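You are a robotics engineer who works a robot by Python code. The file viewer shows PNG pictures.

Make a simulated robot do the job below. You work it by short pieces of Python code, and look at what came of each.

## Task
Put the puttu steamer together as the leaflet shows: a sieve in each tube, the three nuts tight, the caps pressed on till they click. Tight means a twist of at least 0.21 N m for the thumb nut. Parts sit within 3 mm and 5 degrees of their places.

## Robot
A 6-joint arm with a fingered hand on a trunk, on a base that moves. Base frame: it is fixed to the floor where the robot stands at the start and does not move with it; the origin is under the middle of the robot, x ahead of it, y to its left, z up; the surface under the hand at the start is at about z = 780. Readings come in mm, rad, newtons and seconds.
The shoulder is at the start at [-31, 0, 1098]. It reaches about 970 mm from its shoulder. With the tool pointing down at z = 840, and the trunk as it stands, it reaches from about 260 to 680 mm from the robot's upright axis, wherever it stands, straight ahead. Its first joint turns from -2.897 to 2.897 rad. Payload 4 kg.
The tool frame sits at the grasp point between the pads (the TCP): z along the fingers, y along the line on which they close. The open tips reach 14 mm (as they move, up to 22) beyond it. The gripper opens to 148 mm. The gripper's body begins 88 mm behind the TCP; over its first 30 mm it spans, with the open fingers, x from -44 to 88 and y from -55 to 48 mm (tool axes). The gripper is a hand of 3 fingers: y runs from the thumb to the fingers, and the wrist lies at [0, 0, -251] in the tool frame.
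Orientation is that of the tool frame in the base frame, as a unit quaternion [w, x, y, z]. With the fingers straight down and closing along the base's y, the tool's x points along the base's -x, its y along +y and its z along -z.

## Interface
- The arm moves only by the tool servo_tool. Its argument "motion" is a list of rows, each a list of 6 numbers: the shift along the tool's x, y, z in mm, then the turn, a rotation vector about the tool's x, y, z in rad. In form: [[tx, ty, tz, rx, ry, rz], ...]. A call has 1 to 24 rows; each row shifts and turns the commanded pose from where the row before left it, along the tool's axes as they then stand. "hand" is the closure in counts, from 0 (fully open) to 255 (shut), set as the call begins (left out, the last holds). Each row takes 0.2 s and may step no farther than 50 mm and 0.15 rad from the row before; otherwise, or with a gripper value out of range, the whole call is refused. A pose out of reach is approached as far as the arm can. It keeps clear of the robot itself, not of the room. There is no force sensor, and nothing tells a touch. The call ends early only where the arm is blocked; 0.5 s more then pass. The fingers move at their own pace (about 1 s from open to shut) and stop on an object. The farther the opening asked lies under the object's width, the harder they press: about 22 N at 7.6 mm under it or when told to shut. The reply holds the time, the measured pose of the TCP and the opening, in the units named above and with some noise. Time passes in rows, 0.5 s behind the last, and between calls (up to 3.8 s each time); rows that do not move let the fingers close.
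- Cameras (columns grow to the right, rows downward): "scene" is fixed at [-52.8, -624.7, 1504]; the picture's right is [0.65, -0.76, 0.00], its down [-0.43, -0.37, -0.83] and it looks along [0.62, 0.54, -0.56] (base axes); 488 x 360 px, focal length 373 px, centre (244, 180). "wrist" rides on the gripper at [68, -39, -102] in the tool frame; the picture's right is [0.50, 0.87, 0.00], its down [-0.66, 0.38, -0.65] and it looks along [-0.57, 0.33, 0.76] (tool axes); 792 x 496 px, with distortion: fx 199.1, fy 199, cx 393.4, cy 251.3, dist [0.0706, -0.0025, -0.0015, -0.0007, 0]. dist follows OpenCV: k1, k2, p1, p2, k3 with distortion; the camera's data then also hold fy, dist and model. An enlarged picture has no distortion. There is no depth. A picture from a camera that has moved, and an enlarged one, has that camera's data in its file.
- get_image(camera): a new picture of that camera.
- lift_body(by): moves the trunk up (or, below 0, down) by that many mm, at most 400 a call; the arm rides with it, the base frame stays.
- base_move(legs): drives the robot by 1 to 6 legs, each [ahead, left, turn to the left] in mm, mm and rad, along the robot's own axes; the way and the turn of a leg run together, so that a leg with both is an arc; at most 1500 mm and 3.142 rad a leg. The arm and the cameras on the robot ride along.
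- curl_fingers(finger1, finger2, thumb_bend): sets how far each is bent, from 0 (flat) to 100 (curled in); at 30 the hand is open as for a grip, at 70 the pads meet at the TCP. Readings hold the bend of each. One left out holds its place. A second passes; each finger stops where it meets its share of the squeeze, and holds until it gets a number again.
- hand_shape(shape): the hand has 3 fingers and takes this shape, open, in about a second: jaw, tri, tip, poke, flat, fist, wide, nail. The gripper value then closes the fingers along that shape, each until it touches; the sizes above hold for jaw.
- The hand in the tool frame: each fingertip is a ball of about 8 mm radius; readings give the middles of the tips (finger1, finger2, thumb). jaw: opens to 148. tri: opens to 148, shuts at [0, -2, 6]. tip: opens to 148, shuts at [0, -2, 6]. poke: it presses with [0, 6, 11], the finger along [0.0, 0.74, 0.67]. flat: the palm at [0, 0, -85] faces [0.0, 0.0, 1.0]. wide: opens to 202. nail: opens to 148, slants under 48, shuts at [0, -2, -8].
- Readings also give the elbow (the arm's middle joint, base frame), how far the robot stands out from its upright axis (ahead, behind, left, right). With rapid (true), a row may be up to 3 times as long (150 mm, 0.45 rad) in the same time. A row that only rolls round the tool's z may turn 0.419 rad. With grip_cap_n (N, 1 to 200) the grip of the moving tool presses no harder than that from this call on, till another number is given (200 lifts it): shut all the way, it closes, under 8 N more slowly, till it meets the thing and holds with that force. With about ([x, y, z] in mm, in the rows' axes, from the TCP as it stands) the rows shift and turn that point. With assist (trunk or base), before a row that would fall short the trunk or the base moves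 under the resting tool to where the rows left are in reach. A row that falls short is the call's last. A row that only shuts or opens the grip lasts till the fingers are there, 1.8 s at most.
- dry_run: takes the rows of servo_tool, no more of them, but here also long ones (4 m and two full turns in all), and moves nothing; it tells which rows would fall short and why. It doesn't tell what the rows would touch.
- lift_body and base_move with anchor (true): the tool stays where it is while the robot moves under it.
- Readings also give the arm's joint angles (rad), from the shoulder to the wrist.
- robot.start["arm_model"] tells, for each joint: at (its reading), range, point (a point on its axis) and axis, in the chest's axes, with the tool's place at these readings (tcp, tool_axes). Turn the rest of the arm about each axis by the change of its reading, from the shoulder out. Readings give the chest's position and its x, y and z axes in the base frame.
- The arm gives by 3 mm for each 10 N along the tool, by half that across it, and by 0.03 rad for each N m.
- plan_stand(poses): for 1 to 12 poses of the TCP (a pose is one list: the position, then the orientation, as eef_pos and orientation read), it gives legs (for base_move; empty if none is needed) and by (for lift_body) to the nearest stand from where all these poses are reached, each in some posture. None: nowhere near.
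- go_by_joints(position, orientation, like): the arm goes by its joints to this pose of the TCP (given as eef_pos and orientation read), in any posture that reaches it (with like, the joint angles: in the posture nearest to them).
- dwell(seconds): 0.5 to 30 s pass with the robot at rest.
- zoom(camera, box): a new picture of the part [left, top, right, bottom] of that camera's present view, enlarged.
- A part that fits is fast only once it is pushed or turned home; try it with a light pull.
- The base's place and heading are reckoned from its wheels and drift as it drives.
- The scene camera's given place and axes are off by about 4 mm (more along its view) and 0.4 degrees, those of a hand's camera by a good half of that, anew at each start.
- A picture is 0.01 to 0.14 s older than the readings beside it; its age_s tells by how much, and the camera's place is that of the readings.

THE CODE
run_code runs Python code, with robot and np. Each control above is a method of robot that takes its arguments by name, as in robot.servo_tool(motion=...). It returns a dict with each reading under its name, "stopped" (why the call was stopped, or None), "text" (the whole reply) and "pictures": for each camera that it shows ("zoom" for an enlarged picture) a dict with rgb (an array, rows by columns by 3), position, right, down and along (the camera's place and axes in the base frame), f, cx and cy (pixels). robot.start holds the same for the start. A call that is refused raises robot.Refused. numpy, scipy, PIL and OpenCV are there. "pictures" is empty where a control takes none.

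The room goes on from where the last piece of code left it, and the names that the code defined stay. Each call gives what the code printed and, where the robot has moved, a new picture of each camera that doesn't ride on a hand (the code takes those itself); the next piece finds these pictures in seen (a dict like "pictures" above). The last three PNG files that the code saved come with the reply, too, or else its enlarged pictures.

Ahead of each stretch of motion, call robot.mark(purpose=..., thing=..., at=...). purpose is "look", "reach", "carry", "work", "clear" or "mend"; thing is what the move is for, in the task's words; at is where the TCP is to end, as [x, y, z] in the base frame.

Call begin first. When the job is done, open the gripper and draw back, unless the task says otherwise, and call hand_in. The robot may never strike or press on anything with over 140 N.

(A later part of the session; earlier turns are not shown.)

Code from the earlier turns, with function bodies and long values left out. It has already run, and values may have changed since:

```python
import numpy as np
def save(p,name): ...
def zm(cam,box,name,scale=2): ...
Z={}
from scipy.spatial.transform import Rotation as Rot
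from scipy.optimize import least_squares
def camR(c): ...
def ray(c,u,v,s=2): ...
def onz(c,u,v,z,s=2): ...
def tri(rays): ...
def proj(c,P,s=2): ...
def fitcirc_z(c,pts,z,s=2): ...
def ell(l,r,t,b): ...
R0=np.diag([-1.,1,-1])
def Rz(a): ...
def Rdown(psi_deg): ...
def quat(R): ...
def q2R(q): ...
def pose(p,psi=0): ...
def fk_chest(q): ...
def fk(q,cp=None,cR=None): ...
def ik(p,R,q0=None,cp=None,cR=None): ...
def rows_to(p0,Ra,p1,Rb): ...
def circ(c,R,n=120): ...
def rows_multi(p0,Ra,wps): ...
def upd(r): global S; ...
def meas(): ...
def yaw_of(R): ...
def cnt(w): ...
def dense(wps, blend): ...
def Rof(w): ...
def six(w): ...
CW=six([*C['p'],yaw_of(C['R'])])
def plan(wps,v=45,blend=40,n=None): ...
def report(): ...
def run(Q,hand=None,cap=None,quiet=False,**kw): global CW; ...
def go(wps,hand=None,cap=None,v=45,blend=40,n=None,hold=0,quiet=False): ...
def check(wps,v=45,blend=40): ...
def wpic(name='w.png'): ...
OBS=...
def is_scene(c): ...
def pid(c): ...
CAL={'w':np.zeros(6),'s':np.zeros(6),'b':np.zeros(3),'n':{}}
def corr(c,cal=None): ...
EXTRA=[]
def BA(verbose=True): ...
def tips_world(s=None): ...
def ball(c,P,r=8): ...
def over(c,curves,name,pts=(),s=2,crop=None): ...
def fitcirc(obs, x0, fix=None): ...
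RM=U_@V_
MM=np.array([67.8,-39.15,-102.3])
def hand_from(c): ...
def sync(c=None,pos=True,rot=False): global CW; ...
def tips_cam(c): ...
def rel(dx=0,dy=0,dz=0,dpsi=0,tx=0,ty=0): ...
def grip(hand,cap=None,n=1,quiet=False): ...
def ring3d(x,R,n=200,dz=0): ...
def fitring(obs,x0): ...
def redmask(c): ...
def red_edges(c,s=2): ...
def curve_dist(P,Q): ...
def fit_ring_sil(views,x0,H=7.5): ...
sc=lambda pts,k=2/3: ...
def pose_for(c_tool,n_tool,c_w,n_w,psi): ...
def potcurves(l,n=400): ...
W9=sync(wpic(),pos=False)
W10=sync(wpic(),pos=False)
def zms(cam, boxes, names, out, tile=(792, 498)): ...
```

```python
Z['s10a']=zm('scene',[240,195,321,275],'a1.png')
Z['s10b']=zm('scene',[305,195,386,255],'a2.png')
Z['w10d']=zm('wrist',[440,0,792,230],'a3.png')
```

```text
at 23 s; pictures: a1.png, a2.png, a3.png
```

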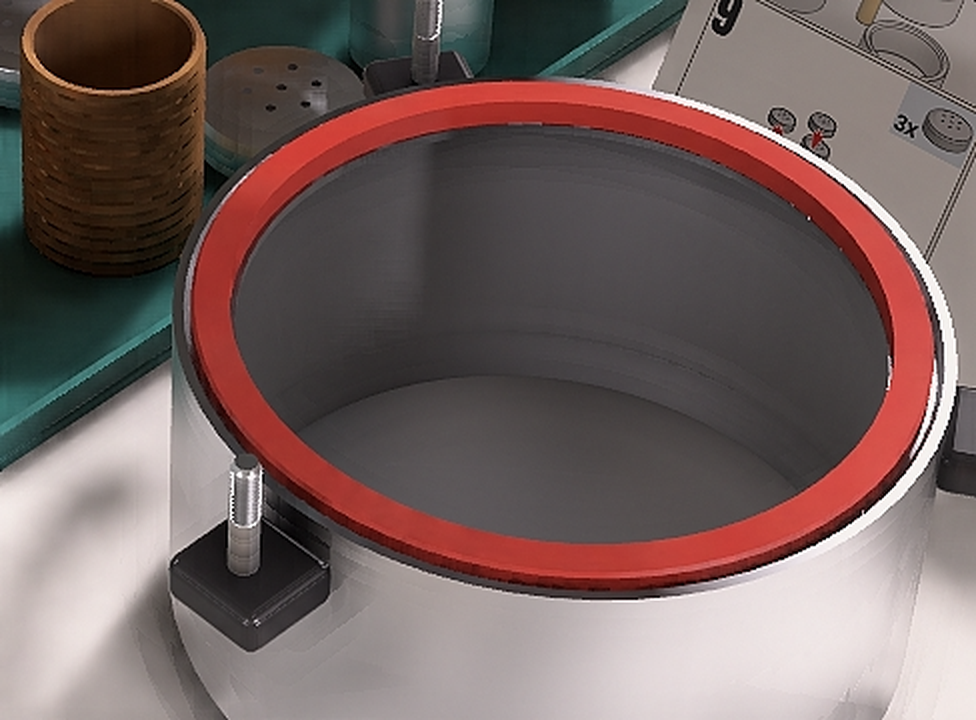

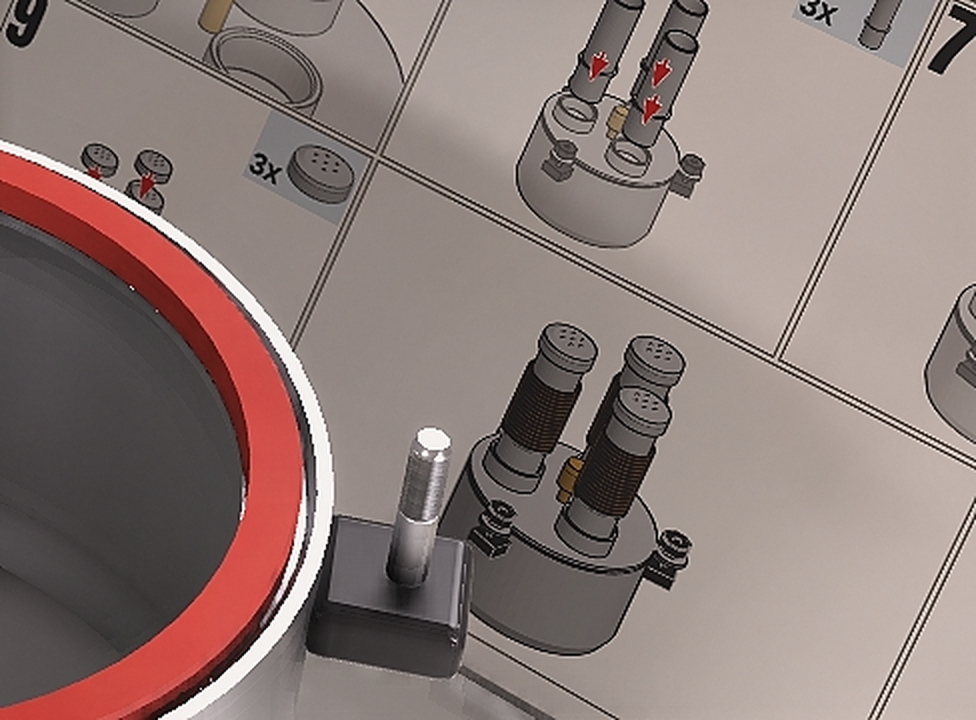

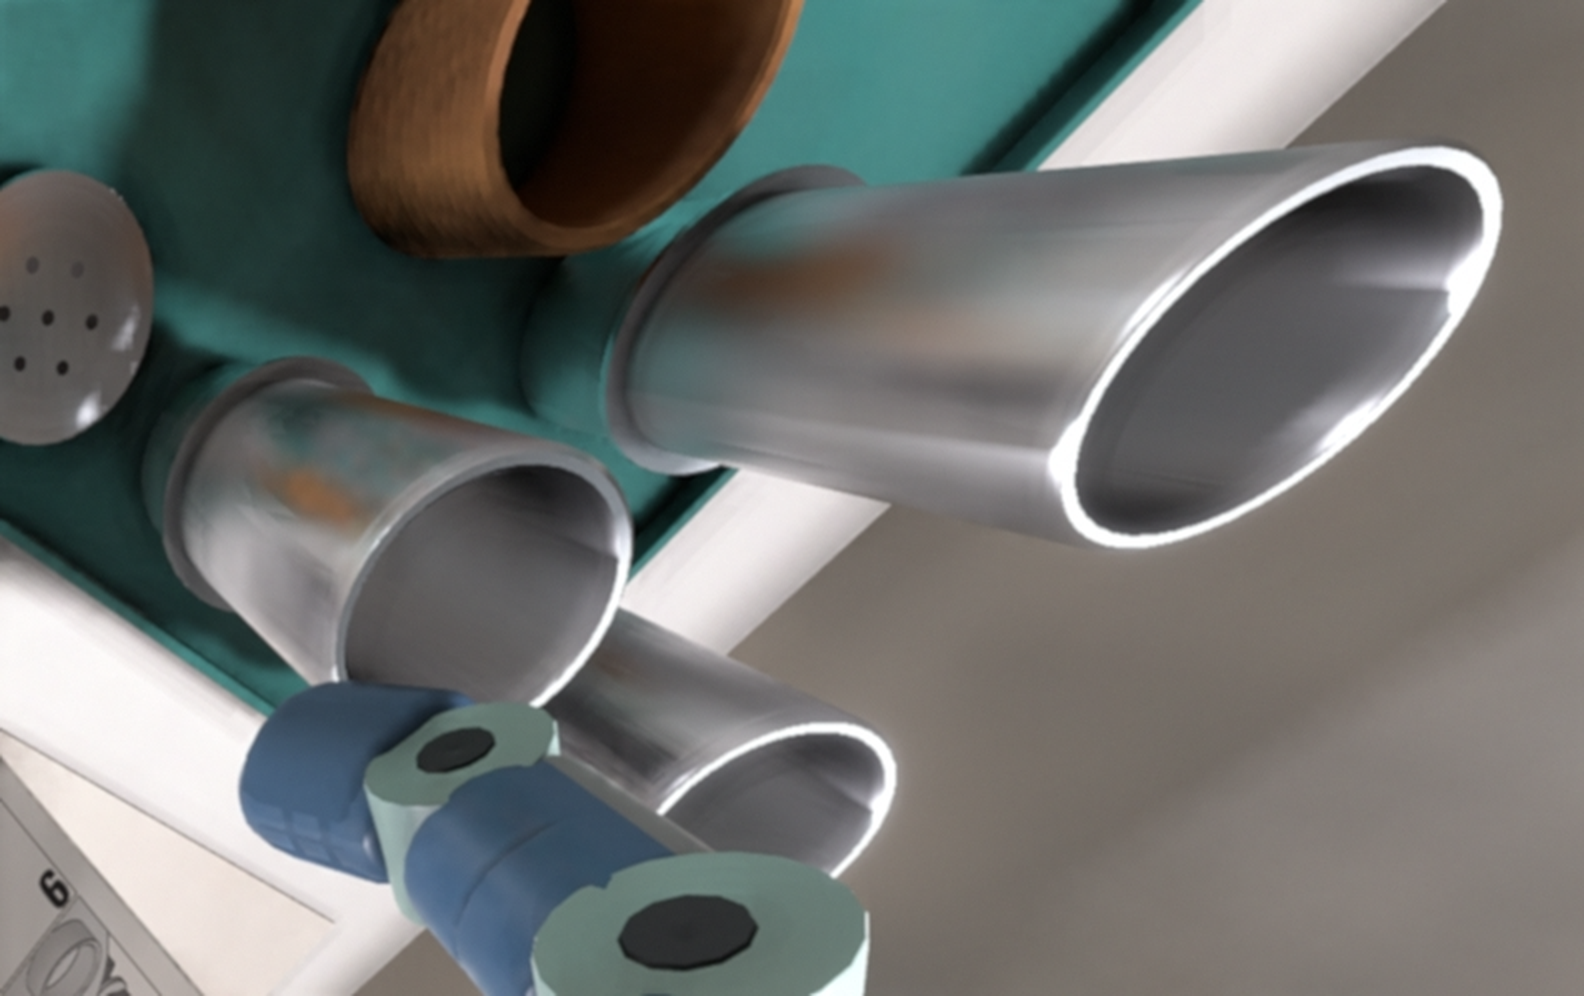

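```python
OBS['S1']=[('w10a',381,652),('s10a',246,461)]
OBS['S2']=[('w10c',343,788),('s10b',433,439)]
OBS['S3']=[('w10b',536,808),('s9',326,25.3),('tubes',435,584)]
OBS['cap3']=[('w1_nut',429,834),('w10b',1017,282),('s10a',281,88)]
OBS['La']=[('w10c',1546,433),('s10b',374,156)]
OBS['Lb']=[('w10c',1252,820),('s10b',778,357)]
OBS['Lc']=[('w10b',886,857),('w7b',1399,513),('w8b',1283,94)]
OBS['svB_base'].append(('W4',257,246));OBS['ear1'].append(('w4',1380,957));OBS['nut3'].append(('W4',366,592));OBS['svA_base'].append(('W4',490,52))
def BA(verbose=True,show=None):
    names=list(OBS);views=sorted({v for n in names for v,_,_ in OBS[n]})
    pids=sorted({pid(Z[v]) for v in views if not is_scene(Z[v])})
    X0=[tri([ray(corr(Z[v]),u,w) for v,u,w in OBS[n]])[0] for n in names]
    x0=np.r_[CAL['w'],CAL['s'],CAL['b'],np.ravel([CAL['n'].get(p,np.zeros(6)) for p in pids]),np.ravel(X0)]
    def unpack(x):
        cal={'w':x[:6],'s':x[6:12],'b':x[12:15],'n':{p:x[15+6*i:21+6*i] for i,p in enumerate(pids)}}
        return cal,dict(zip(names,x[15+6*len(pids):].reshape(-1,3)))
    byv={v:[(n,u,w) for n in names for vv,u,w in OBS[n] if vv==v] for v in views}
    def f(x,parts=False):
        cal,X=unpack(x);res=[];lab=[]
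        for v in views:
            c=corr(Z[v],cal);o=byv[v]
            e=proj(c,np.array([X[n] for n,_,_ in o]))-np.array([[u,w] for _,u,w in o])
            res.append(e.ravel()/1.5);lab+=[(v,n,ee) for (n,_,_),ee in zip(o,e)]
        if parts: return lab
        res+=[x[:6]/[2.5,2.5,2.5,4,4,4],x[6:12]/[5,5,7,7,7,7],x[12:15]/[2,2,3]]+[cal['n'][p]/[.8,.8,.8,1.5,1.5,1.5] for p in pids]
        for g in EXTRA: res.append(np.ravel(g(cal,X)))
        return np.concatenate(res)
    s=least_squares(f,x0,loss='soft_l1',f_scale=2)
    cal,X=unpack(s.x);CAL.update(cal)
    sd=np.sqrt(np.diag(np.linalg.inv(s.jac.T@s.jac)))
    if verbose:
        print('w',cal['w'],sd[:6],'\ns',cal['s'],sd[6:12],'\nb',cal['b'])
        for p in pids: print('  n',np.array(p),cal['n'][p])
        for n,sx in zip(names,sd[15+6*len(pids):].reshape(-1,3)):
            if show is None or n in show: print(n,X[n],sx)
        print('big',[(v,n,np.round(e,1).tolist()) for v,n,e in f(s.x,True) if np.linalg.norm(e)>3.5])
    return X
def sym(cal,X):
    D=lambda a,b:np.linalg.norm(X[a]-X[b]);d=np.array([D('S1','S2'),D('S2','S3'),D('S3','S1'),D('ear1','ear2'),D('ear2','ear3'),D('ear3','ear1')])
    zz=lambda *n:np.array([X[k][2] for k in n])-np.mean([X[k][2] for k in n])
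    return np.r_[(d-d.mean())/.15,zz('S1','S2','S3')/.1,zz('ear1','ear2','ear3')/.1,zz('nut1','nut2','nut3')/.1,zz('svA_top','svB_top','svC_top')/.15,zz('cap1','cap3')/.1,(X['svA_top']-X['svA_base'])[:2]/.3,(X['svB_top']-X['svB_base'])[:2]/.3]
def fing(cal,X):
    c=corr(Z['w4'],{**cal,'n':{}});ph,Rh=hand_from(Z['w4'])
    T=ph+np.array([[24.7,13.5,5.8],[-24.7,14.0,5.7],[0.8,-29.1,6.8]])@Rh.T
    q=proj(c,T);return np.r_[(q[1]-[753,792])/[3,6],((q[0,0]+q[2,0])/2-751)/3]
EXTRA[:]=[sym,fing]
X=BA()
cS=np.mean([X[k] for k in('S1','S2','S3')],0);cE=np.mean([X[k] for k in('ear1','ear2','ear3')],0)
az=lambda v:np.degrees(np.arctan2(v[1],v[0]))
print(cS,[(round(az(X[k]-cS),2),round(np.linalg.norm(X[k]-cS),1)) for k in('S1','S2','S3')])
print(cE,[(round(az(X[k]-cE),2),round(np.linalg.norm(X[k]-cE),1)) for k in('ear1','ear2','ear3','h1','h2')])
```

```text
w [-1.   2.1  1.3 -0.4  0.8  2.8] [0.3 0.6 1.4 1.1 1.8 1.7] 
s [ 1.8  0.2 -0.5  4.7  6.7 -6.7] [1.9 1.8 2.3 1.3 2.  1.5] 
b [ 1.5  0.4 -0.2]
  n [ 269.7  185.  1255. ] [-0.1  0.1  0.2  0.   1.4  1.1]
  n [ 410.6  185.7 1254.5] [ 0.1  0.1 -0.  -0.5 -0.6  1. ]
  n [ 516.4  287.8 1086.8] [-0.7 -0.4 -0.5  0.1 -2.2 -1.4]
  n [525.6 285.9 909.4] [ 0.5  0.3 -0.1  0.5  0.7 -1.3]
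  n [ 620.1  -78.8 1132.3] [ 0.5  0.2  0.5 -0.2  0.8  1.1]
  n [ 621.8 -205.9 1020.1] [ 0.2 -0.2 -0.2  0.2  0.2  0. ]
  n [ 632.3 -201.6 1033.6] [-0.5 -0.   0.2 -0.1 -0.4 -0.2]
svA_base [490.4 240.4 788.9] [0.9 0.6 1.5]
svA_top [490.8 240.3 946.4] [0.9 0.5 1.3]
svB_base [484.4 162.6 788.2] [0.9 0.6 1.5]
svB_top [484.1 162.5 946.4] [0.8 0.5 1.3]
ear1 [680.7 283.9 799.5] [1.2 0.7 1.5]
ear2 [853.1 164.6 799.5] [1.3 1.  1.5]
ear3 [663.6  75.  799.5] [0.9 0.8 1.5]
pipe [732.4 174.7 839.3] [1.2 0.8 1.6]
corner [897.8 288.  794.8] [1.8 1.1 1.8]
nut1 [423.6  66.4 802.9] [0.8 0.6 1.5]
nut2 [413.7 -53.  802.9] [0.8 0.7 1.5]
nut3 [563.9  70.4 803. ] [0.8 0.7 1.5]
cap1 [491.   30.7 805.6] [0.7 0.6 1.5]
h1 [672.5 179.7 800.3] [1.2 0.8 1.9]
h2 [766.  224.3 800.7] [2.2 0.9 2.6]
svC_top [571.2   3.5 946.5] [0.8 0.7 1.3]
cap3 [662.5 -72.9 805.6] [0.8 0.9 1.5]
S1 [ 421.2 -253.5  922.8] [0.8 1.  1.4]
S2 [ 592.1 -374.9  922.8] [0.8 1.3 1.4]
S3 [ 611.8 -166.1  922.8] [0.7 1.  1.4]
La [ 731.9 -293.3  867.4] [0.9 1.4 1.5]
Lb [ 726.1 -394.5  867.9] [0.9 1.5 1.5]
Lc [ 696.  -191.7  788.5] [1.  1.  3.3]
big [('w1_ring', 'svA_top', [1.4, -3.4])]
[ 541.7 -264.9  922.8] [(np.float64(174.62), np.float64(121.0)), (np.float64(-65.41), np.float64(121.0)), (np.float64(54.61), np.float64(121.1))]
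[732.4 174.5 799.5] [(np.float64(115.32), np.float64(121.0)), (np.float64(-4.69), np.float64(121.0)), (np.float64(-124.68), np.float64(121.0)), (np.float64(175.07), np.float64(60.2)), (np.float64(55.96), np.float64(60.0))]
at 23 s; pictures: none, as the robot has not moved
```

```python
robot.mark(purpose='reach',thing='lid',at=[732.4,174.5,818.5])
go([[732.4,174.5,1000,-94.7],[732.4,174.5,870,-94.7]],blend=70)
W11=sync(wpic(),pos=False);Z['W11']=W11
Z['w11']=zm('wrist',[270,130,520,330],'a1.png')
```

```text
t 26.2 pos [732.2 172.9 870.1] yaw -94.46 | err [-0.2, -1.6, 0.1] mrad [0.1, 2.8, 4.2] | w 97.4 tips [[49.5, 27.0, 6.1], [-48.7, 28.4, 6.1], [-0.3, -57.5, 5.7]] q [-0.28, 0.84, 0.0, 1.14, -0.05, 1.01, 0.38] stop None
cam-based TCP [732.3 174.8 871.9] yaw -94.47 minus cmd [-0.1  0.3  1.9] mrad [1.5 3.1 4.1] reading-cam [-0.1 -1.9 -1.8]
at 26 s; pictures: scene, w.png, a1.png
```

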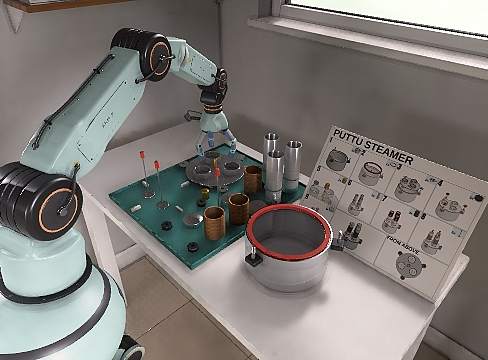

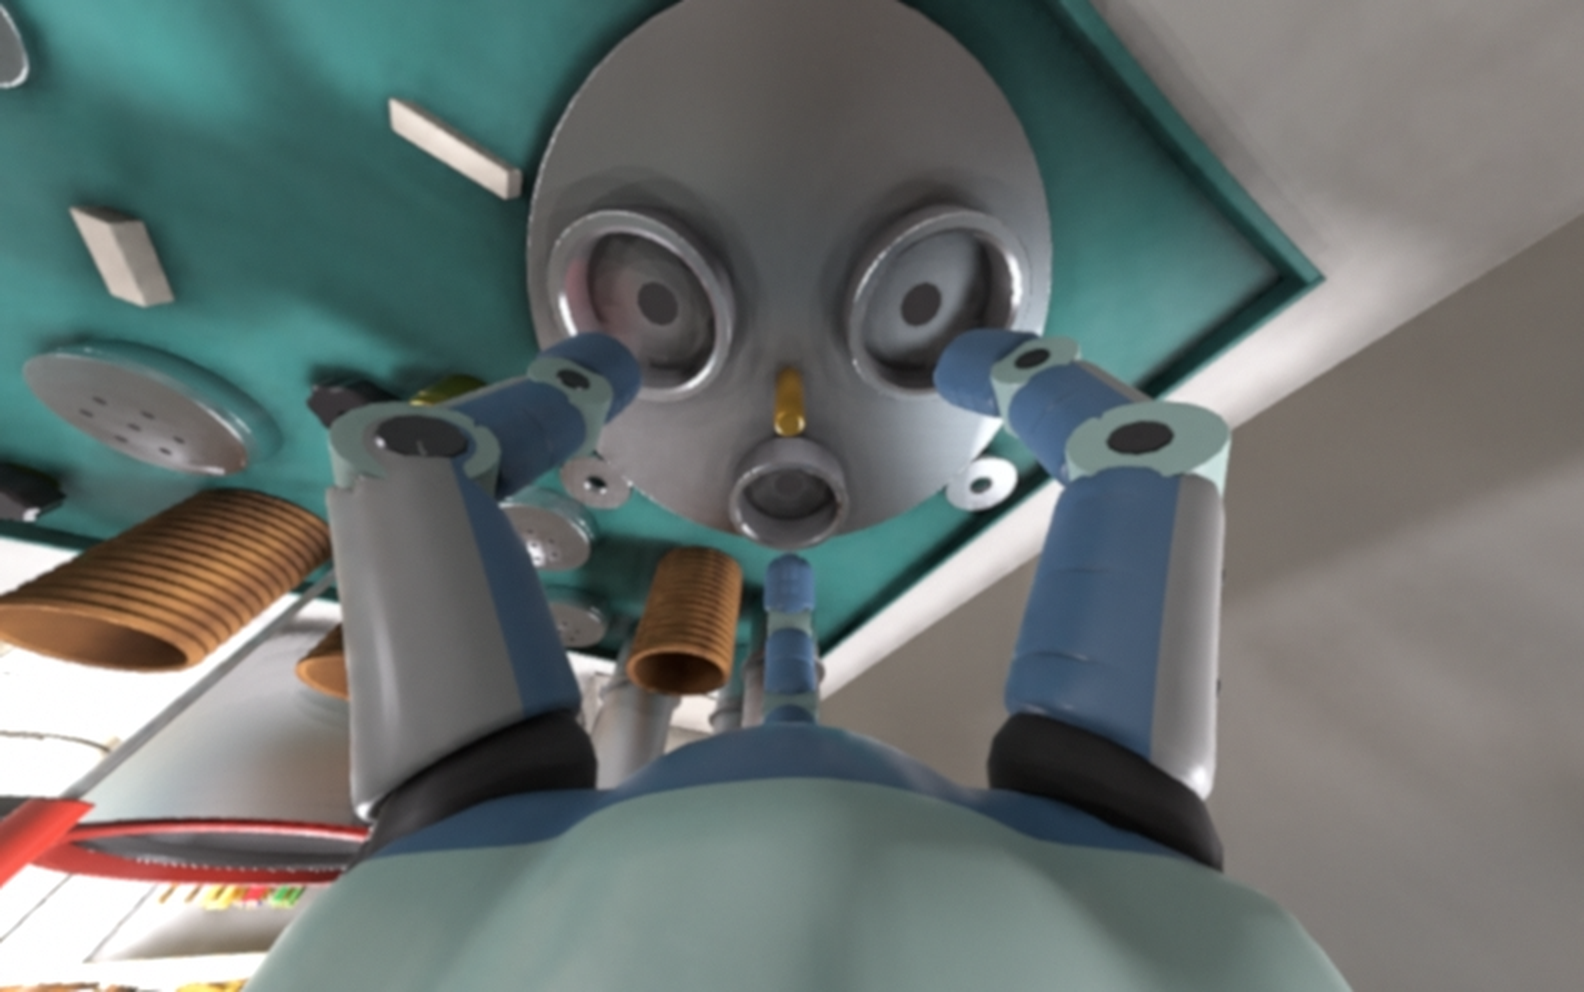

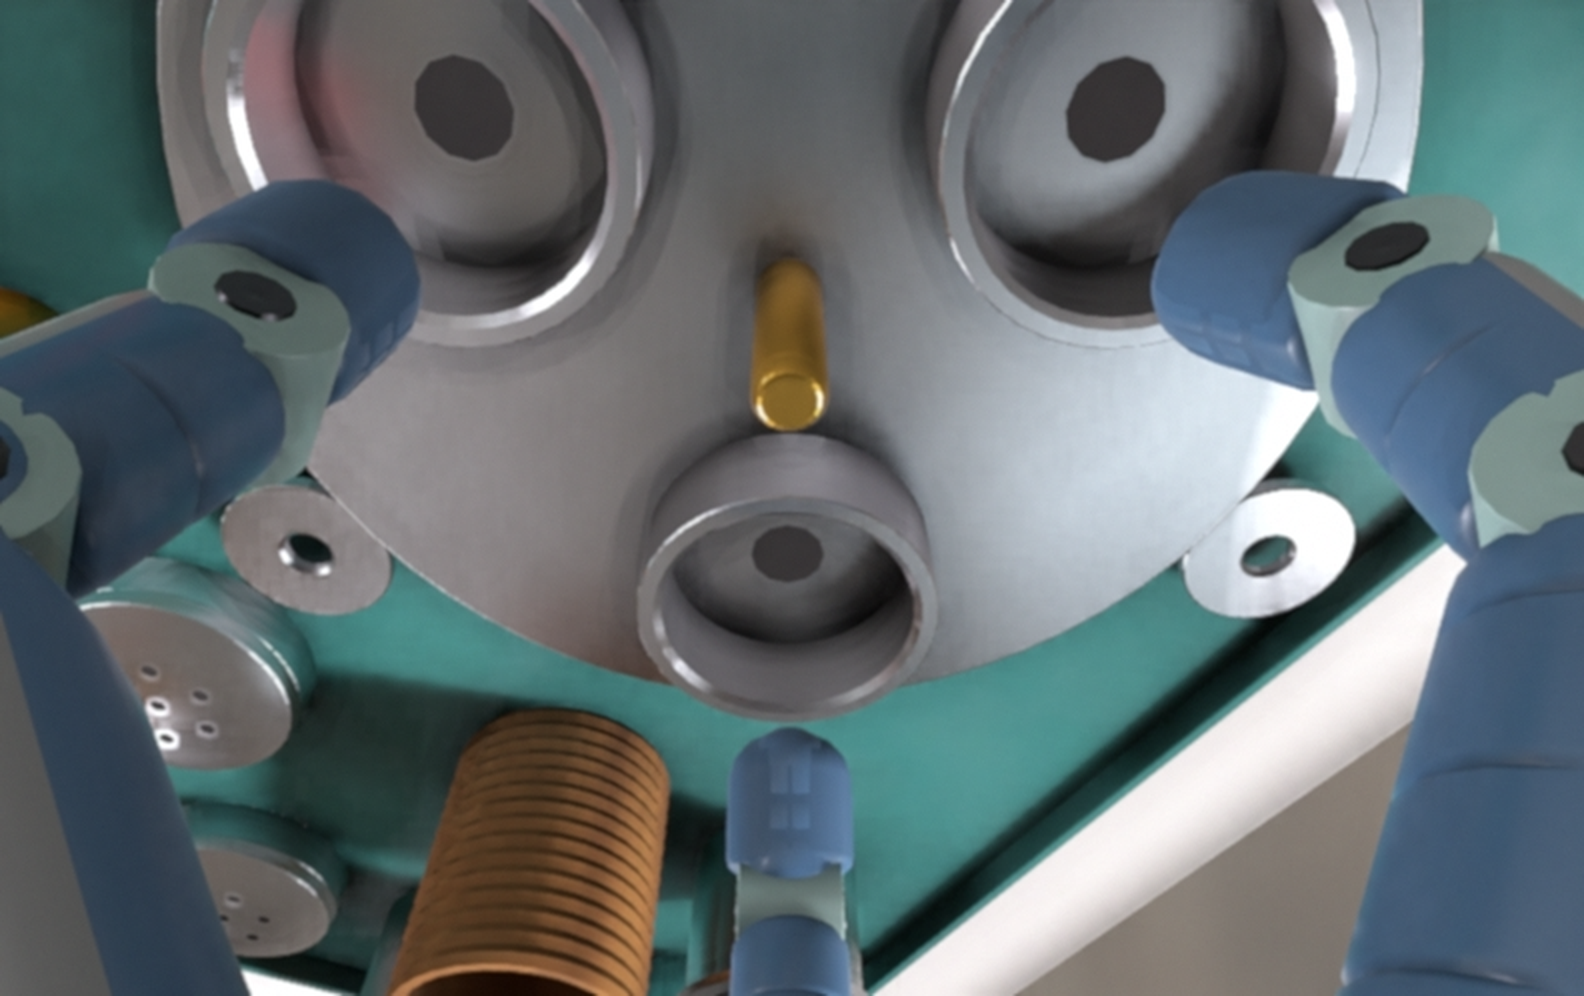

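```python
OBS['h1'].append(('w11',464,108));OBS['h2'].append(('w11',1116,109));OBS['h3']=[('w11',787,553),('w1_lid',519,526),('w_lid',562,566)]
OBS['ear3'].append(('w11',305,553));OBS['ear2'].append(('w11',1268,554));OBS['pipe'].append(('w11',789,400));OBS['corner'].append(('W11',1325,279))
OBS['cap2']=[('w11',157,706),('w1_nut',796,933)]
del OBS['cap2']
X=BA(show=['h1','h2','h3','pipe','ear1','ear2','ear3','S1','S2','S3'])
c=Z['w11']
print('far socket outer top',fitcirc([(c,[(638,608),(938,608),(788,497),(788,720),(680,535),(897,535),(690,690),(890,690)]),(Z['lid'],[(579,338),(789,338),(683,283),(683,393)])],[758,120,821,30]))
print('far socket inner',fitcirc([(c,[(664,605),(912,605),(788,700)])],[758,120,821,25],fix={2:820}))
print('floor',fitcirc([(c,[(677,570),(900,570),(788,643)])],[758,120,800,25],fix={2:X['h3'][2]}))
def handc(c):
    # hand pose that goes with the adjusted camera pose
    cc=corr(c);R=camR(cc)@Rot.from_rotvec(CAL['w'][3:]*1e-3).as_matrix().T
    p=cc['position']-R@CAL['w'][:3];Rh=R@RM.T;return p-Rh@MM,Rh
print(handc(W11)[0],yaw_of(handc(W11)[1]))
cE=np.mean([X[k] for k in('h1','h2','h3')],0);print(cE,[(round(az(X[k]-cE),2),round(np.linalg.norm((X[k]-cE)[:2]),1)) for k in('ear1','ear2','ear3','h1','h2','h3')])
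```

```text
w [-1.   2.1  1.3 -0.7  0.6  2.8] [0.3 0.6 1.3 1.1 1.7 1.6] 
s [ 1.9  0.4  0.1  5.3  6.6 -6.7] [1.9 1.7 2.2 1.3 1.8 1.4] 
b [ 1.6  0.3 -0.2]
  n [ 269.7  185.  1255. ] [-0.1  0.2  0.2  0.   1.5  1.1]
  n [ 410.6  185.7 1254.5] [ 0.1  0.2 -0.1 -0.6 -0.6  1. ]
  n [ 516.4  287.8 1086.8] [-0.7 -0.2 -0.7  0.  -2.  -1.2]
  n [525.6 285.9 909.4] [ 0.5  0.6 -0.4  0.3  0.8 -1.3]
  n [ 620.1  -78.8 1132.3] [ 0.6  0.2  0.4 -0.   0.9  1. ]
  n [ 621.8 -205.9 1020.1] [ 0.2 -0.2 -0.2  0.2  0.2 -0. ]
  n [ 632.3 -201.6 1033.6] [-0.5 -0.   0.2 -0.1 -0.4 -0.2]
  n [698.9 245.3 974.4] [-0.2 -0.7  0.8  0.  -0.3 -0.1]
ear1 [680.5 283.9 800.2] [1.  0.7 1.3]
ear2 [852.8 164.7 800.2] [1.  0.9 1.4]
ear3 [663.4  75.1 800.2] [0.7 0.7 1.3]
pipe [732.2 174.6 840. ] [0.8 0.7 1.3]
h1 [672.6 179.6 800.7] [0.8 0.7 1.4]
h2 [766.4 224.  800.8] [1.1 0.8 1.7]
S1 [ 421.3 -253.2  923.1] [0.8 0.9 1.3]
S2 [ 592.1 -374.6  923.1] [0.8 1.2 1.3]
S3 [ 611.8 -165.9  923.1] [0.6 0.9 1.3]
h3 [757.9 120.3 800.5] [0.9 0.9 1.5]
big [('w1_ring', 'svA_top', [1.5, -3.2])]
far socket outer top (array([758.4, 119.8, 821.1,  30. ]), array([ 0.2,  0.2, -0.1,  0.1, -0.5, -0.5, -0.5,  0.2,  0.7, -0.1, -0. ,  0.3]))
far socket inner (array([758.3, 120. , 820. ,  25.1]), array([0., 0., 0.]))
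floor (array([759.1, 118.6, 800.5,  24.7]), array([0., 0., 0.]))
[732.2 174.7 870.8] -94.47111258711517
[732.3 174.7 800.7] [(np.float64(115.37), np.float64(120.9)), (np.float64(-4.72), np.float64(120.9)), (np.float64(-124.68), np.float64(121.1)), (np.float64(175.27), np.float64(59.9)), (np.float64(55.41), np.float64(60.0)), (np.float64(-64.75), np.float64(60.1))]
at 26 s; pictures: none, as the robot has not moved
```

```python
go([rel(0.1,0,-52.3,-0.2)],v=25)
grip(255)
Z['w12']=zm('wrist',[200,90,590,340],'a1.png')
robot.mark(purpose='carry',thing='lid',at=[541.7,-264.9,922])
go([rel(0,0,40)],v=20)
W13=sync(wpic(),pos=False);Z['W13']=W13
Z['w13']=zm('wrist',[200,90,590,340],'a2.png')
```

```text
t 27.3 pos [729.6 173.5 818.6] yaw -94.46 | err [-2.9, -1.0, 0.9] mrad [0.1, 2.8, 7.7] | w 97.4 tips [[49.5, 27.0, 6.1], [-48.7, 28.4, 6.1], [-0.3, -57.5, 5.7]] q [-0.27, 0.91, 0.0, 1.16, -0.05, 0.92, 0.38] stop None
t 29.2 pos [730.7 172.8 818.2] yaw -94.94 | err [-1.8, -1.7, 0.5] mrad [0.1, 2.8, -0.8] | w 62.2 tips [[33.6, 21.0, 6.2], [-33.9, 20.4, 5.0], [-0.2, -36.6, 5.1]] q [-0.27, 0.92, 0.0, 1.16, -0.05, 0.92, 0.38] stop None
t 30.2 pos [731.4 171.8 858.2] yaw -94.94 | err [-1.1, -2.7, 0.5] mrad [0.1, 2.8, -0.8] | w 62.2 tips [[33.6, 21.0, 6.2], [-33.9, 20.4, 5.0], [-0.2, -36.6, 5.1]] q [-0.27, 0.85, 0.0, 1.16, -0.05, 0.99, 0.38] stop None
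cam-based TCP [730.8 174.4 857.2] yaw -94.97 minus cmd [-1.7 -0.1 -0.5] mrad [ 2.8  3.  -1.2] reading-cam [ 0.6 -2.6  1. ]
at 30 s; pictures: scene, a1.png, w.png, a2.png
```

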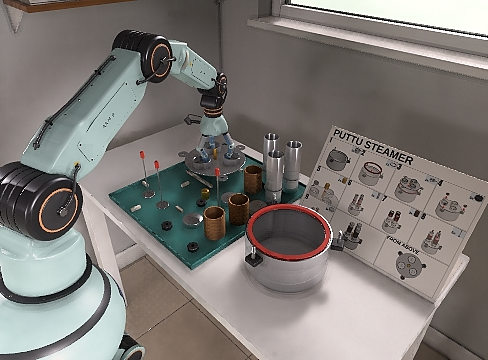

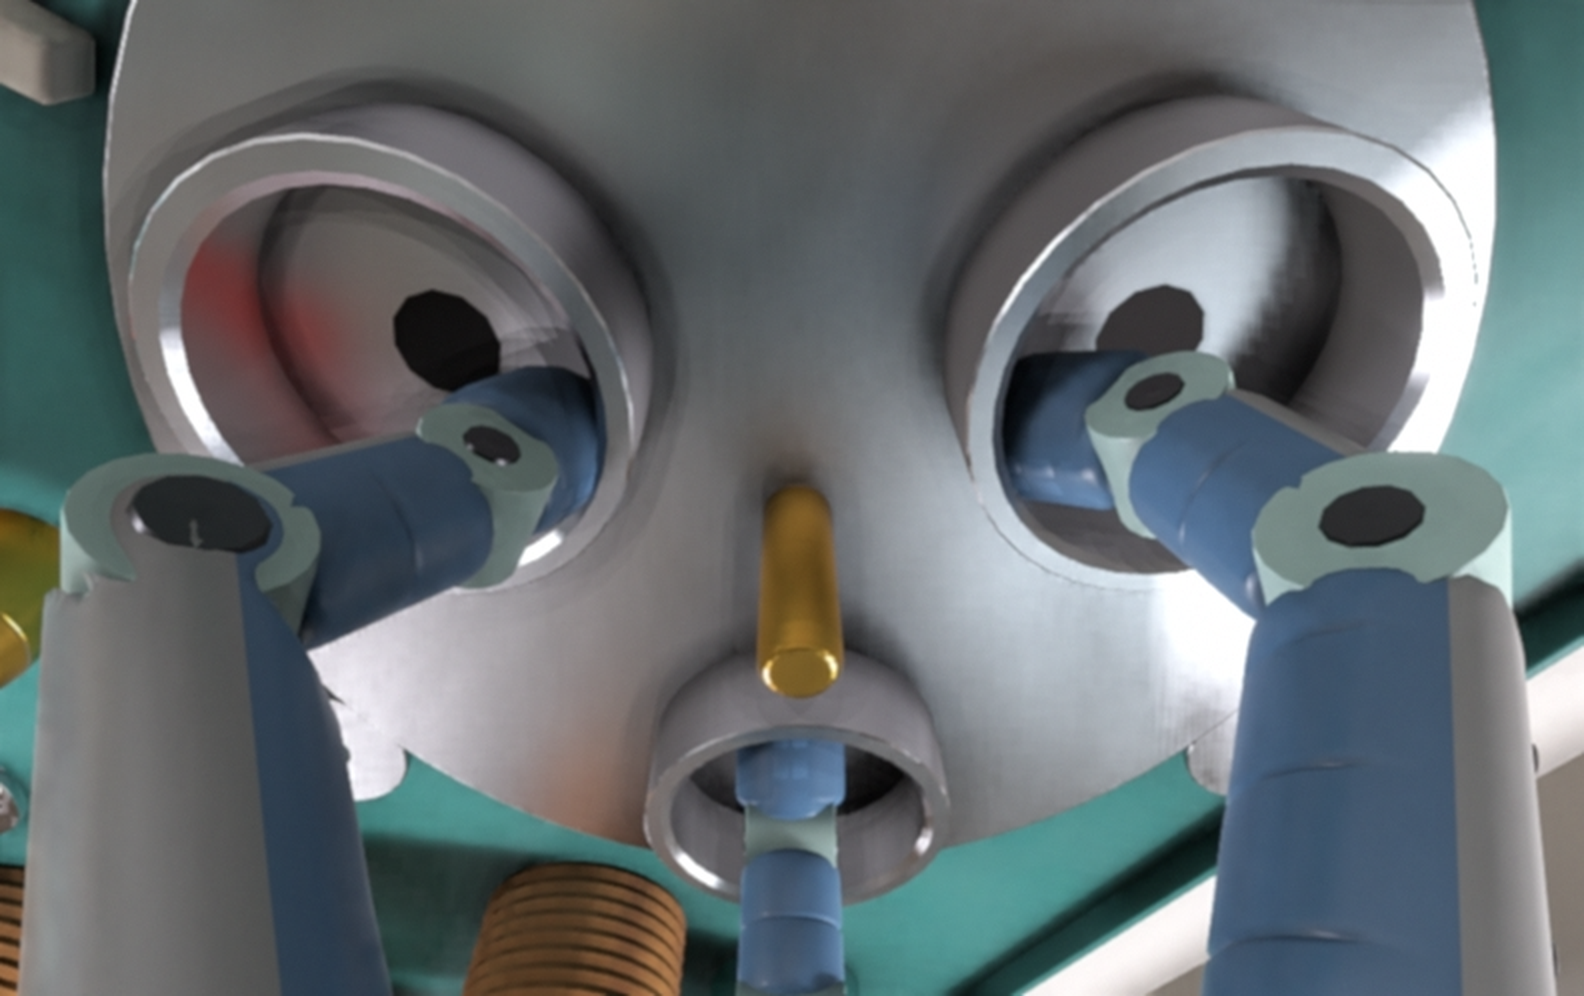

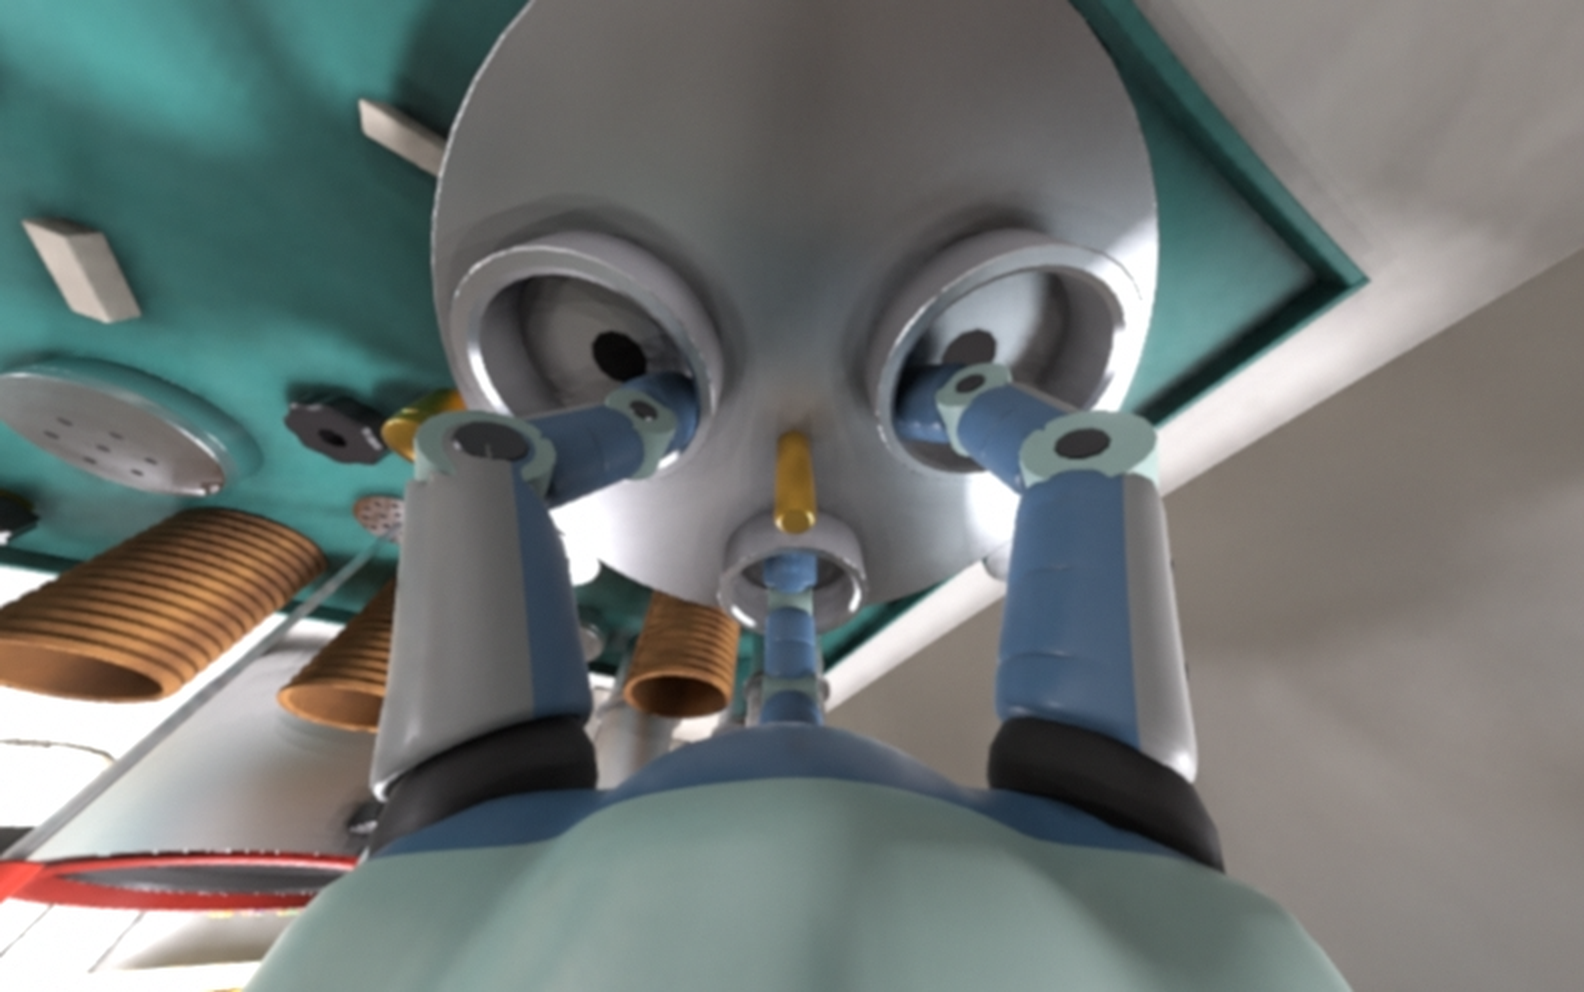

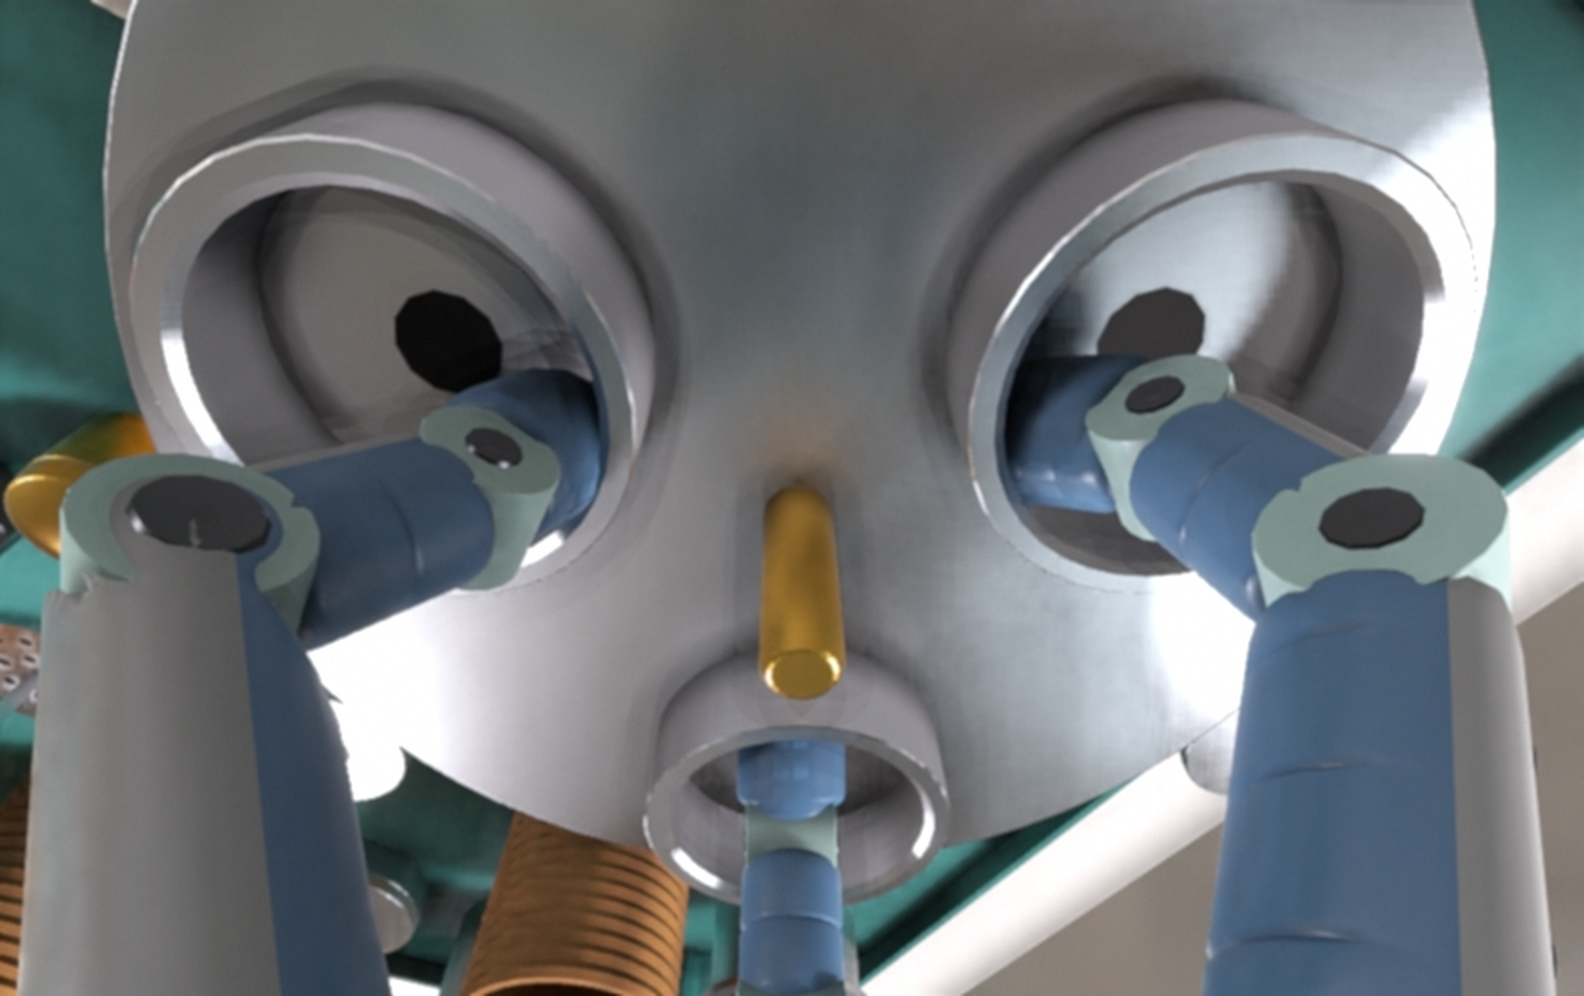

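```python
def nocal_n(): return {**CAL,'n':{}}
def tool_cam(c):
    # the picture's camera, expressed in the tool frame (no pose noise)
    d=CAL['w'];o={k:v for k,v in c.items() if k!='_R'}
    R=RM@Rot.from_rotvec(d[3:]*1e-3).as_matrix()
    o.update(position=MM+RM@d[:3],right=R[:,0],down=R[:,1],along=R[:,2]);return o
def fit_model(views,pts,circs,x0,prior=None):
    # x: position, rotvec of the model in the cameras' frame. pts: (cam,model point,u,v); circs: (cam,centre,R,[(u,v)])
    def f(x):
        R=Rot.from_rotvec(x[3:]).as_matrix()@views;e=[]
        for c,P,u,v in pts:
            o,d=ray(c,u,v);Q=x[:3]+R@P;w=Q-o;w=w-d*(w@d);e+=list(w)
        for c,P,r,uv in circs:
            c0=x[:3]+R@P;n=R[:,2]
            for u,v in uv:
                o,d=ray(c,u,v);Q=o+d*((c0-o)@n)/(d@n);e.append((np.linalg.norm(Q-c0)-r)*.7)
        if prior is not None: e+=list(prior(x))
        return np.array(e)
    s=least_squares(f,x0,loss='soft_l1',f_scale=.4,x_scale=[1,1,1,.01,.01,.01]);return s.x[:3],Rot.from_rotvec(s.x[3:]).as_matrix()@views,np.round(s.fun,1)
pol=lambda r,a,z=0:np.array([r*np.cos(np.radians(a)),r*np.sin(np.radians(a)),z])
# lid model: z up, origin at the top of the plate, sockets at 30,150,270 deg (as the fingers at psi=0)
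tc=tool_cam(Z['w13'])
lp,lR,e=fit_model(R0.T,[(tc,np.array([0,0,39.3]),801,673),(tc,pol(60,270),448,341)],
 [(tc,pol(60,270,20.4),30,[(130,290),(300,134),(160,203),(636,420),(520,220)]),(tc,pol(60,150,20.4),30,[(970,440),(1310,135),(1477,280),(1100,207),(1050,565)]),(tc,pol(60,30,20.4),30,[(643,815),(949,815),(796,726),(700,886),(890,886)])],np.r_[0,0,18,0,0,0])
print(lp,np.round(np.degrees(Rot.from_matrix(R0@lR).as_rotvec()),2).tolist(),e)
for u,v in [(104,190),(1496,190),(500,800),(1100,795)]:
    o,d=ray(tc,u,v);n=lR[:,2];print(np.linalg.norm(o+d*((lp-o)@n)/(d@n)-lp))
```

```text
[ 0.4  1.4 16.6] [0.12, 0.16, -0.08] [-0.1  0.1 -0.1 -0.1 -0.1 -0.1  0.2 -0.1 -0.1  0.3 -0.2  0.1 -0.2  0.1  0.1 -0.3  0.3  0.2 -0.5  0.  -0.1]
104.24203555093106
103.64597618820393
104.12556660786156
103.9486634760874
at 30 s; pictures: none, as the robot has not moved
```

```python
def place_pose(c_tool,c_w,psi,tx=0,ty=0): return np.r_[np.array(c_w)-Rof([0,0,0,psi,tx,ty])@c_tool,psi,tx,ty]
cS=np.mean([X[k] for k in('S1','S2','S3')],0)
T2=place_pose(lp,[cS[0],cS[1],933.6],-35.32);print(T2)
wps=[rel(0,0,1025-CW[2]),np.r_[T2[:2],1025,T2[3:]],T2]
check(wps,v=40,blend=[25,40])
go(wps,v=40,blend=[25,40])
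W14=sync(wpic(),pos=False);Z['W14']=W14
Z['s14a']=zm('scene',[232,215,313,275],'a1.png')
Z['s14b']=zm('scene',[290,190,371,250],'a2.png')
```

```text
[ 541.3 -266.   950.2  -35.3    0.     0. ]
19 rows
every row is in reach
t 34.4 pos [ 541.1 -267.6  949.2] yaw -35.17 | err [-0.21, -1.64, -0.95] mrad [1.3, -2.5, 2.7] | w 62.0 tips [[33.6, 21.0, 6.2], [-33.9, 20.4, 5.0], [-0.2, -36.6, 5.1]] q [0.58, 0.4, 0.0, 1.76, 0.12, 0.85, -1.61] stop None
cam-based TCP [ 541.3 -267.3  950.3] yaw -35.25 minus cmd [ 0.  -1.3  0.1] mrad [ 3.7 -2.6  1.2] reading-cam [-0.2 -0.3 -1.1]
at 34 s; pictures: scene, w.png, a1.png, a2.png
```

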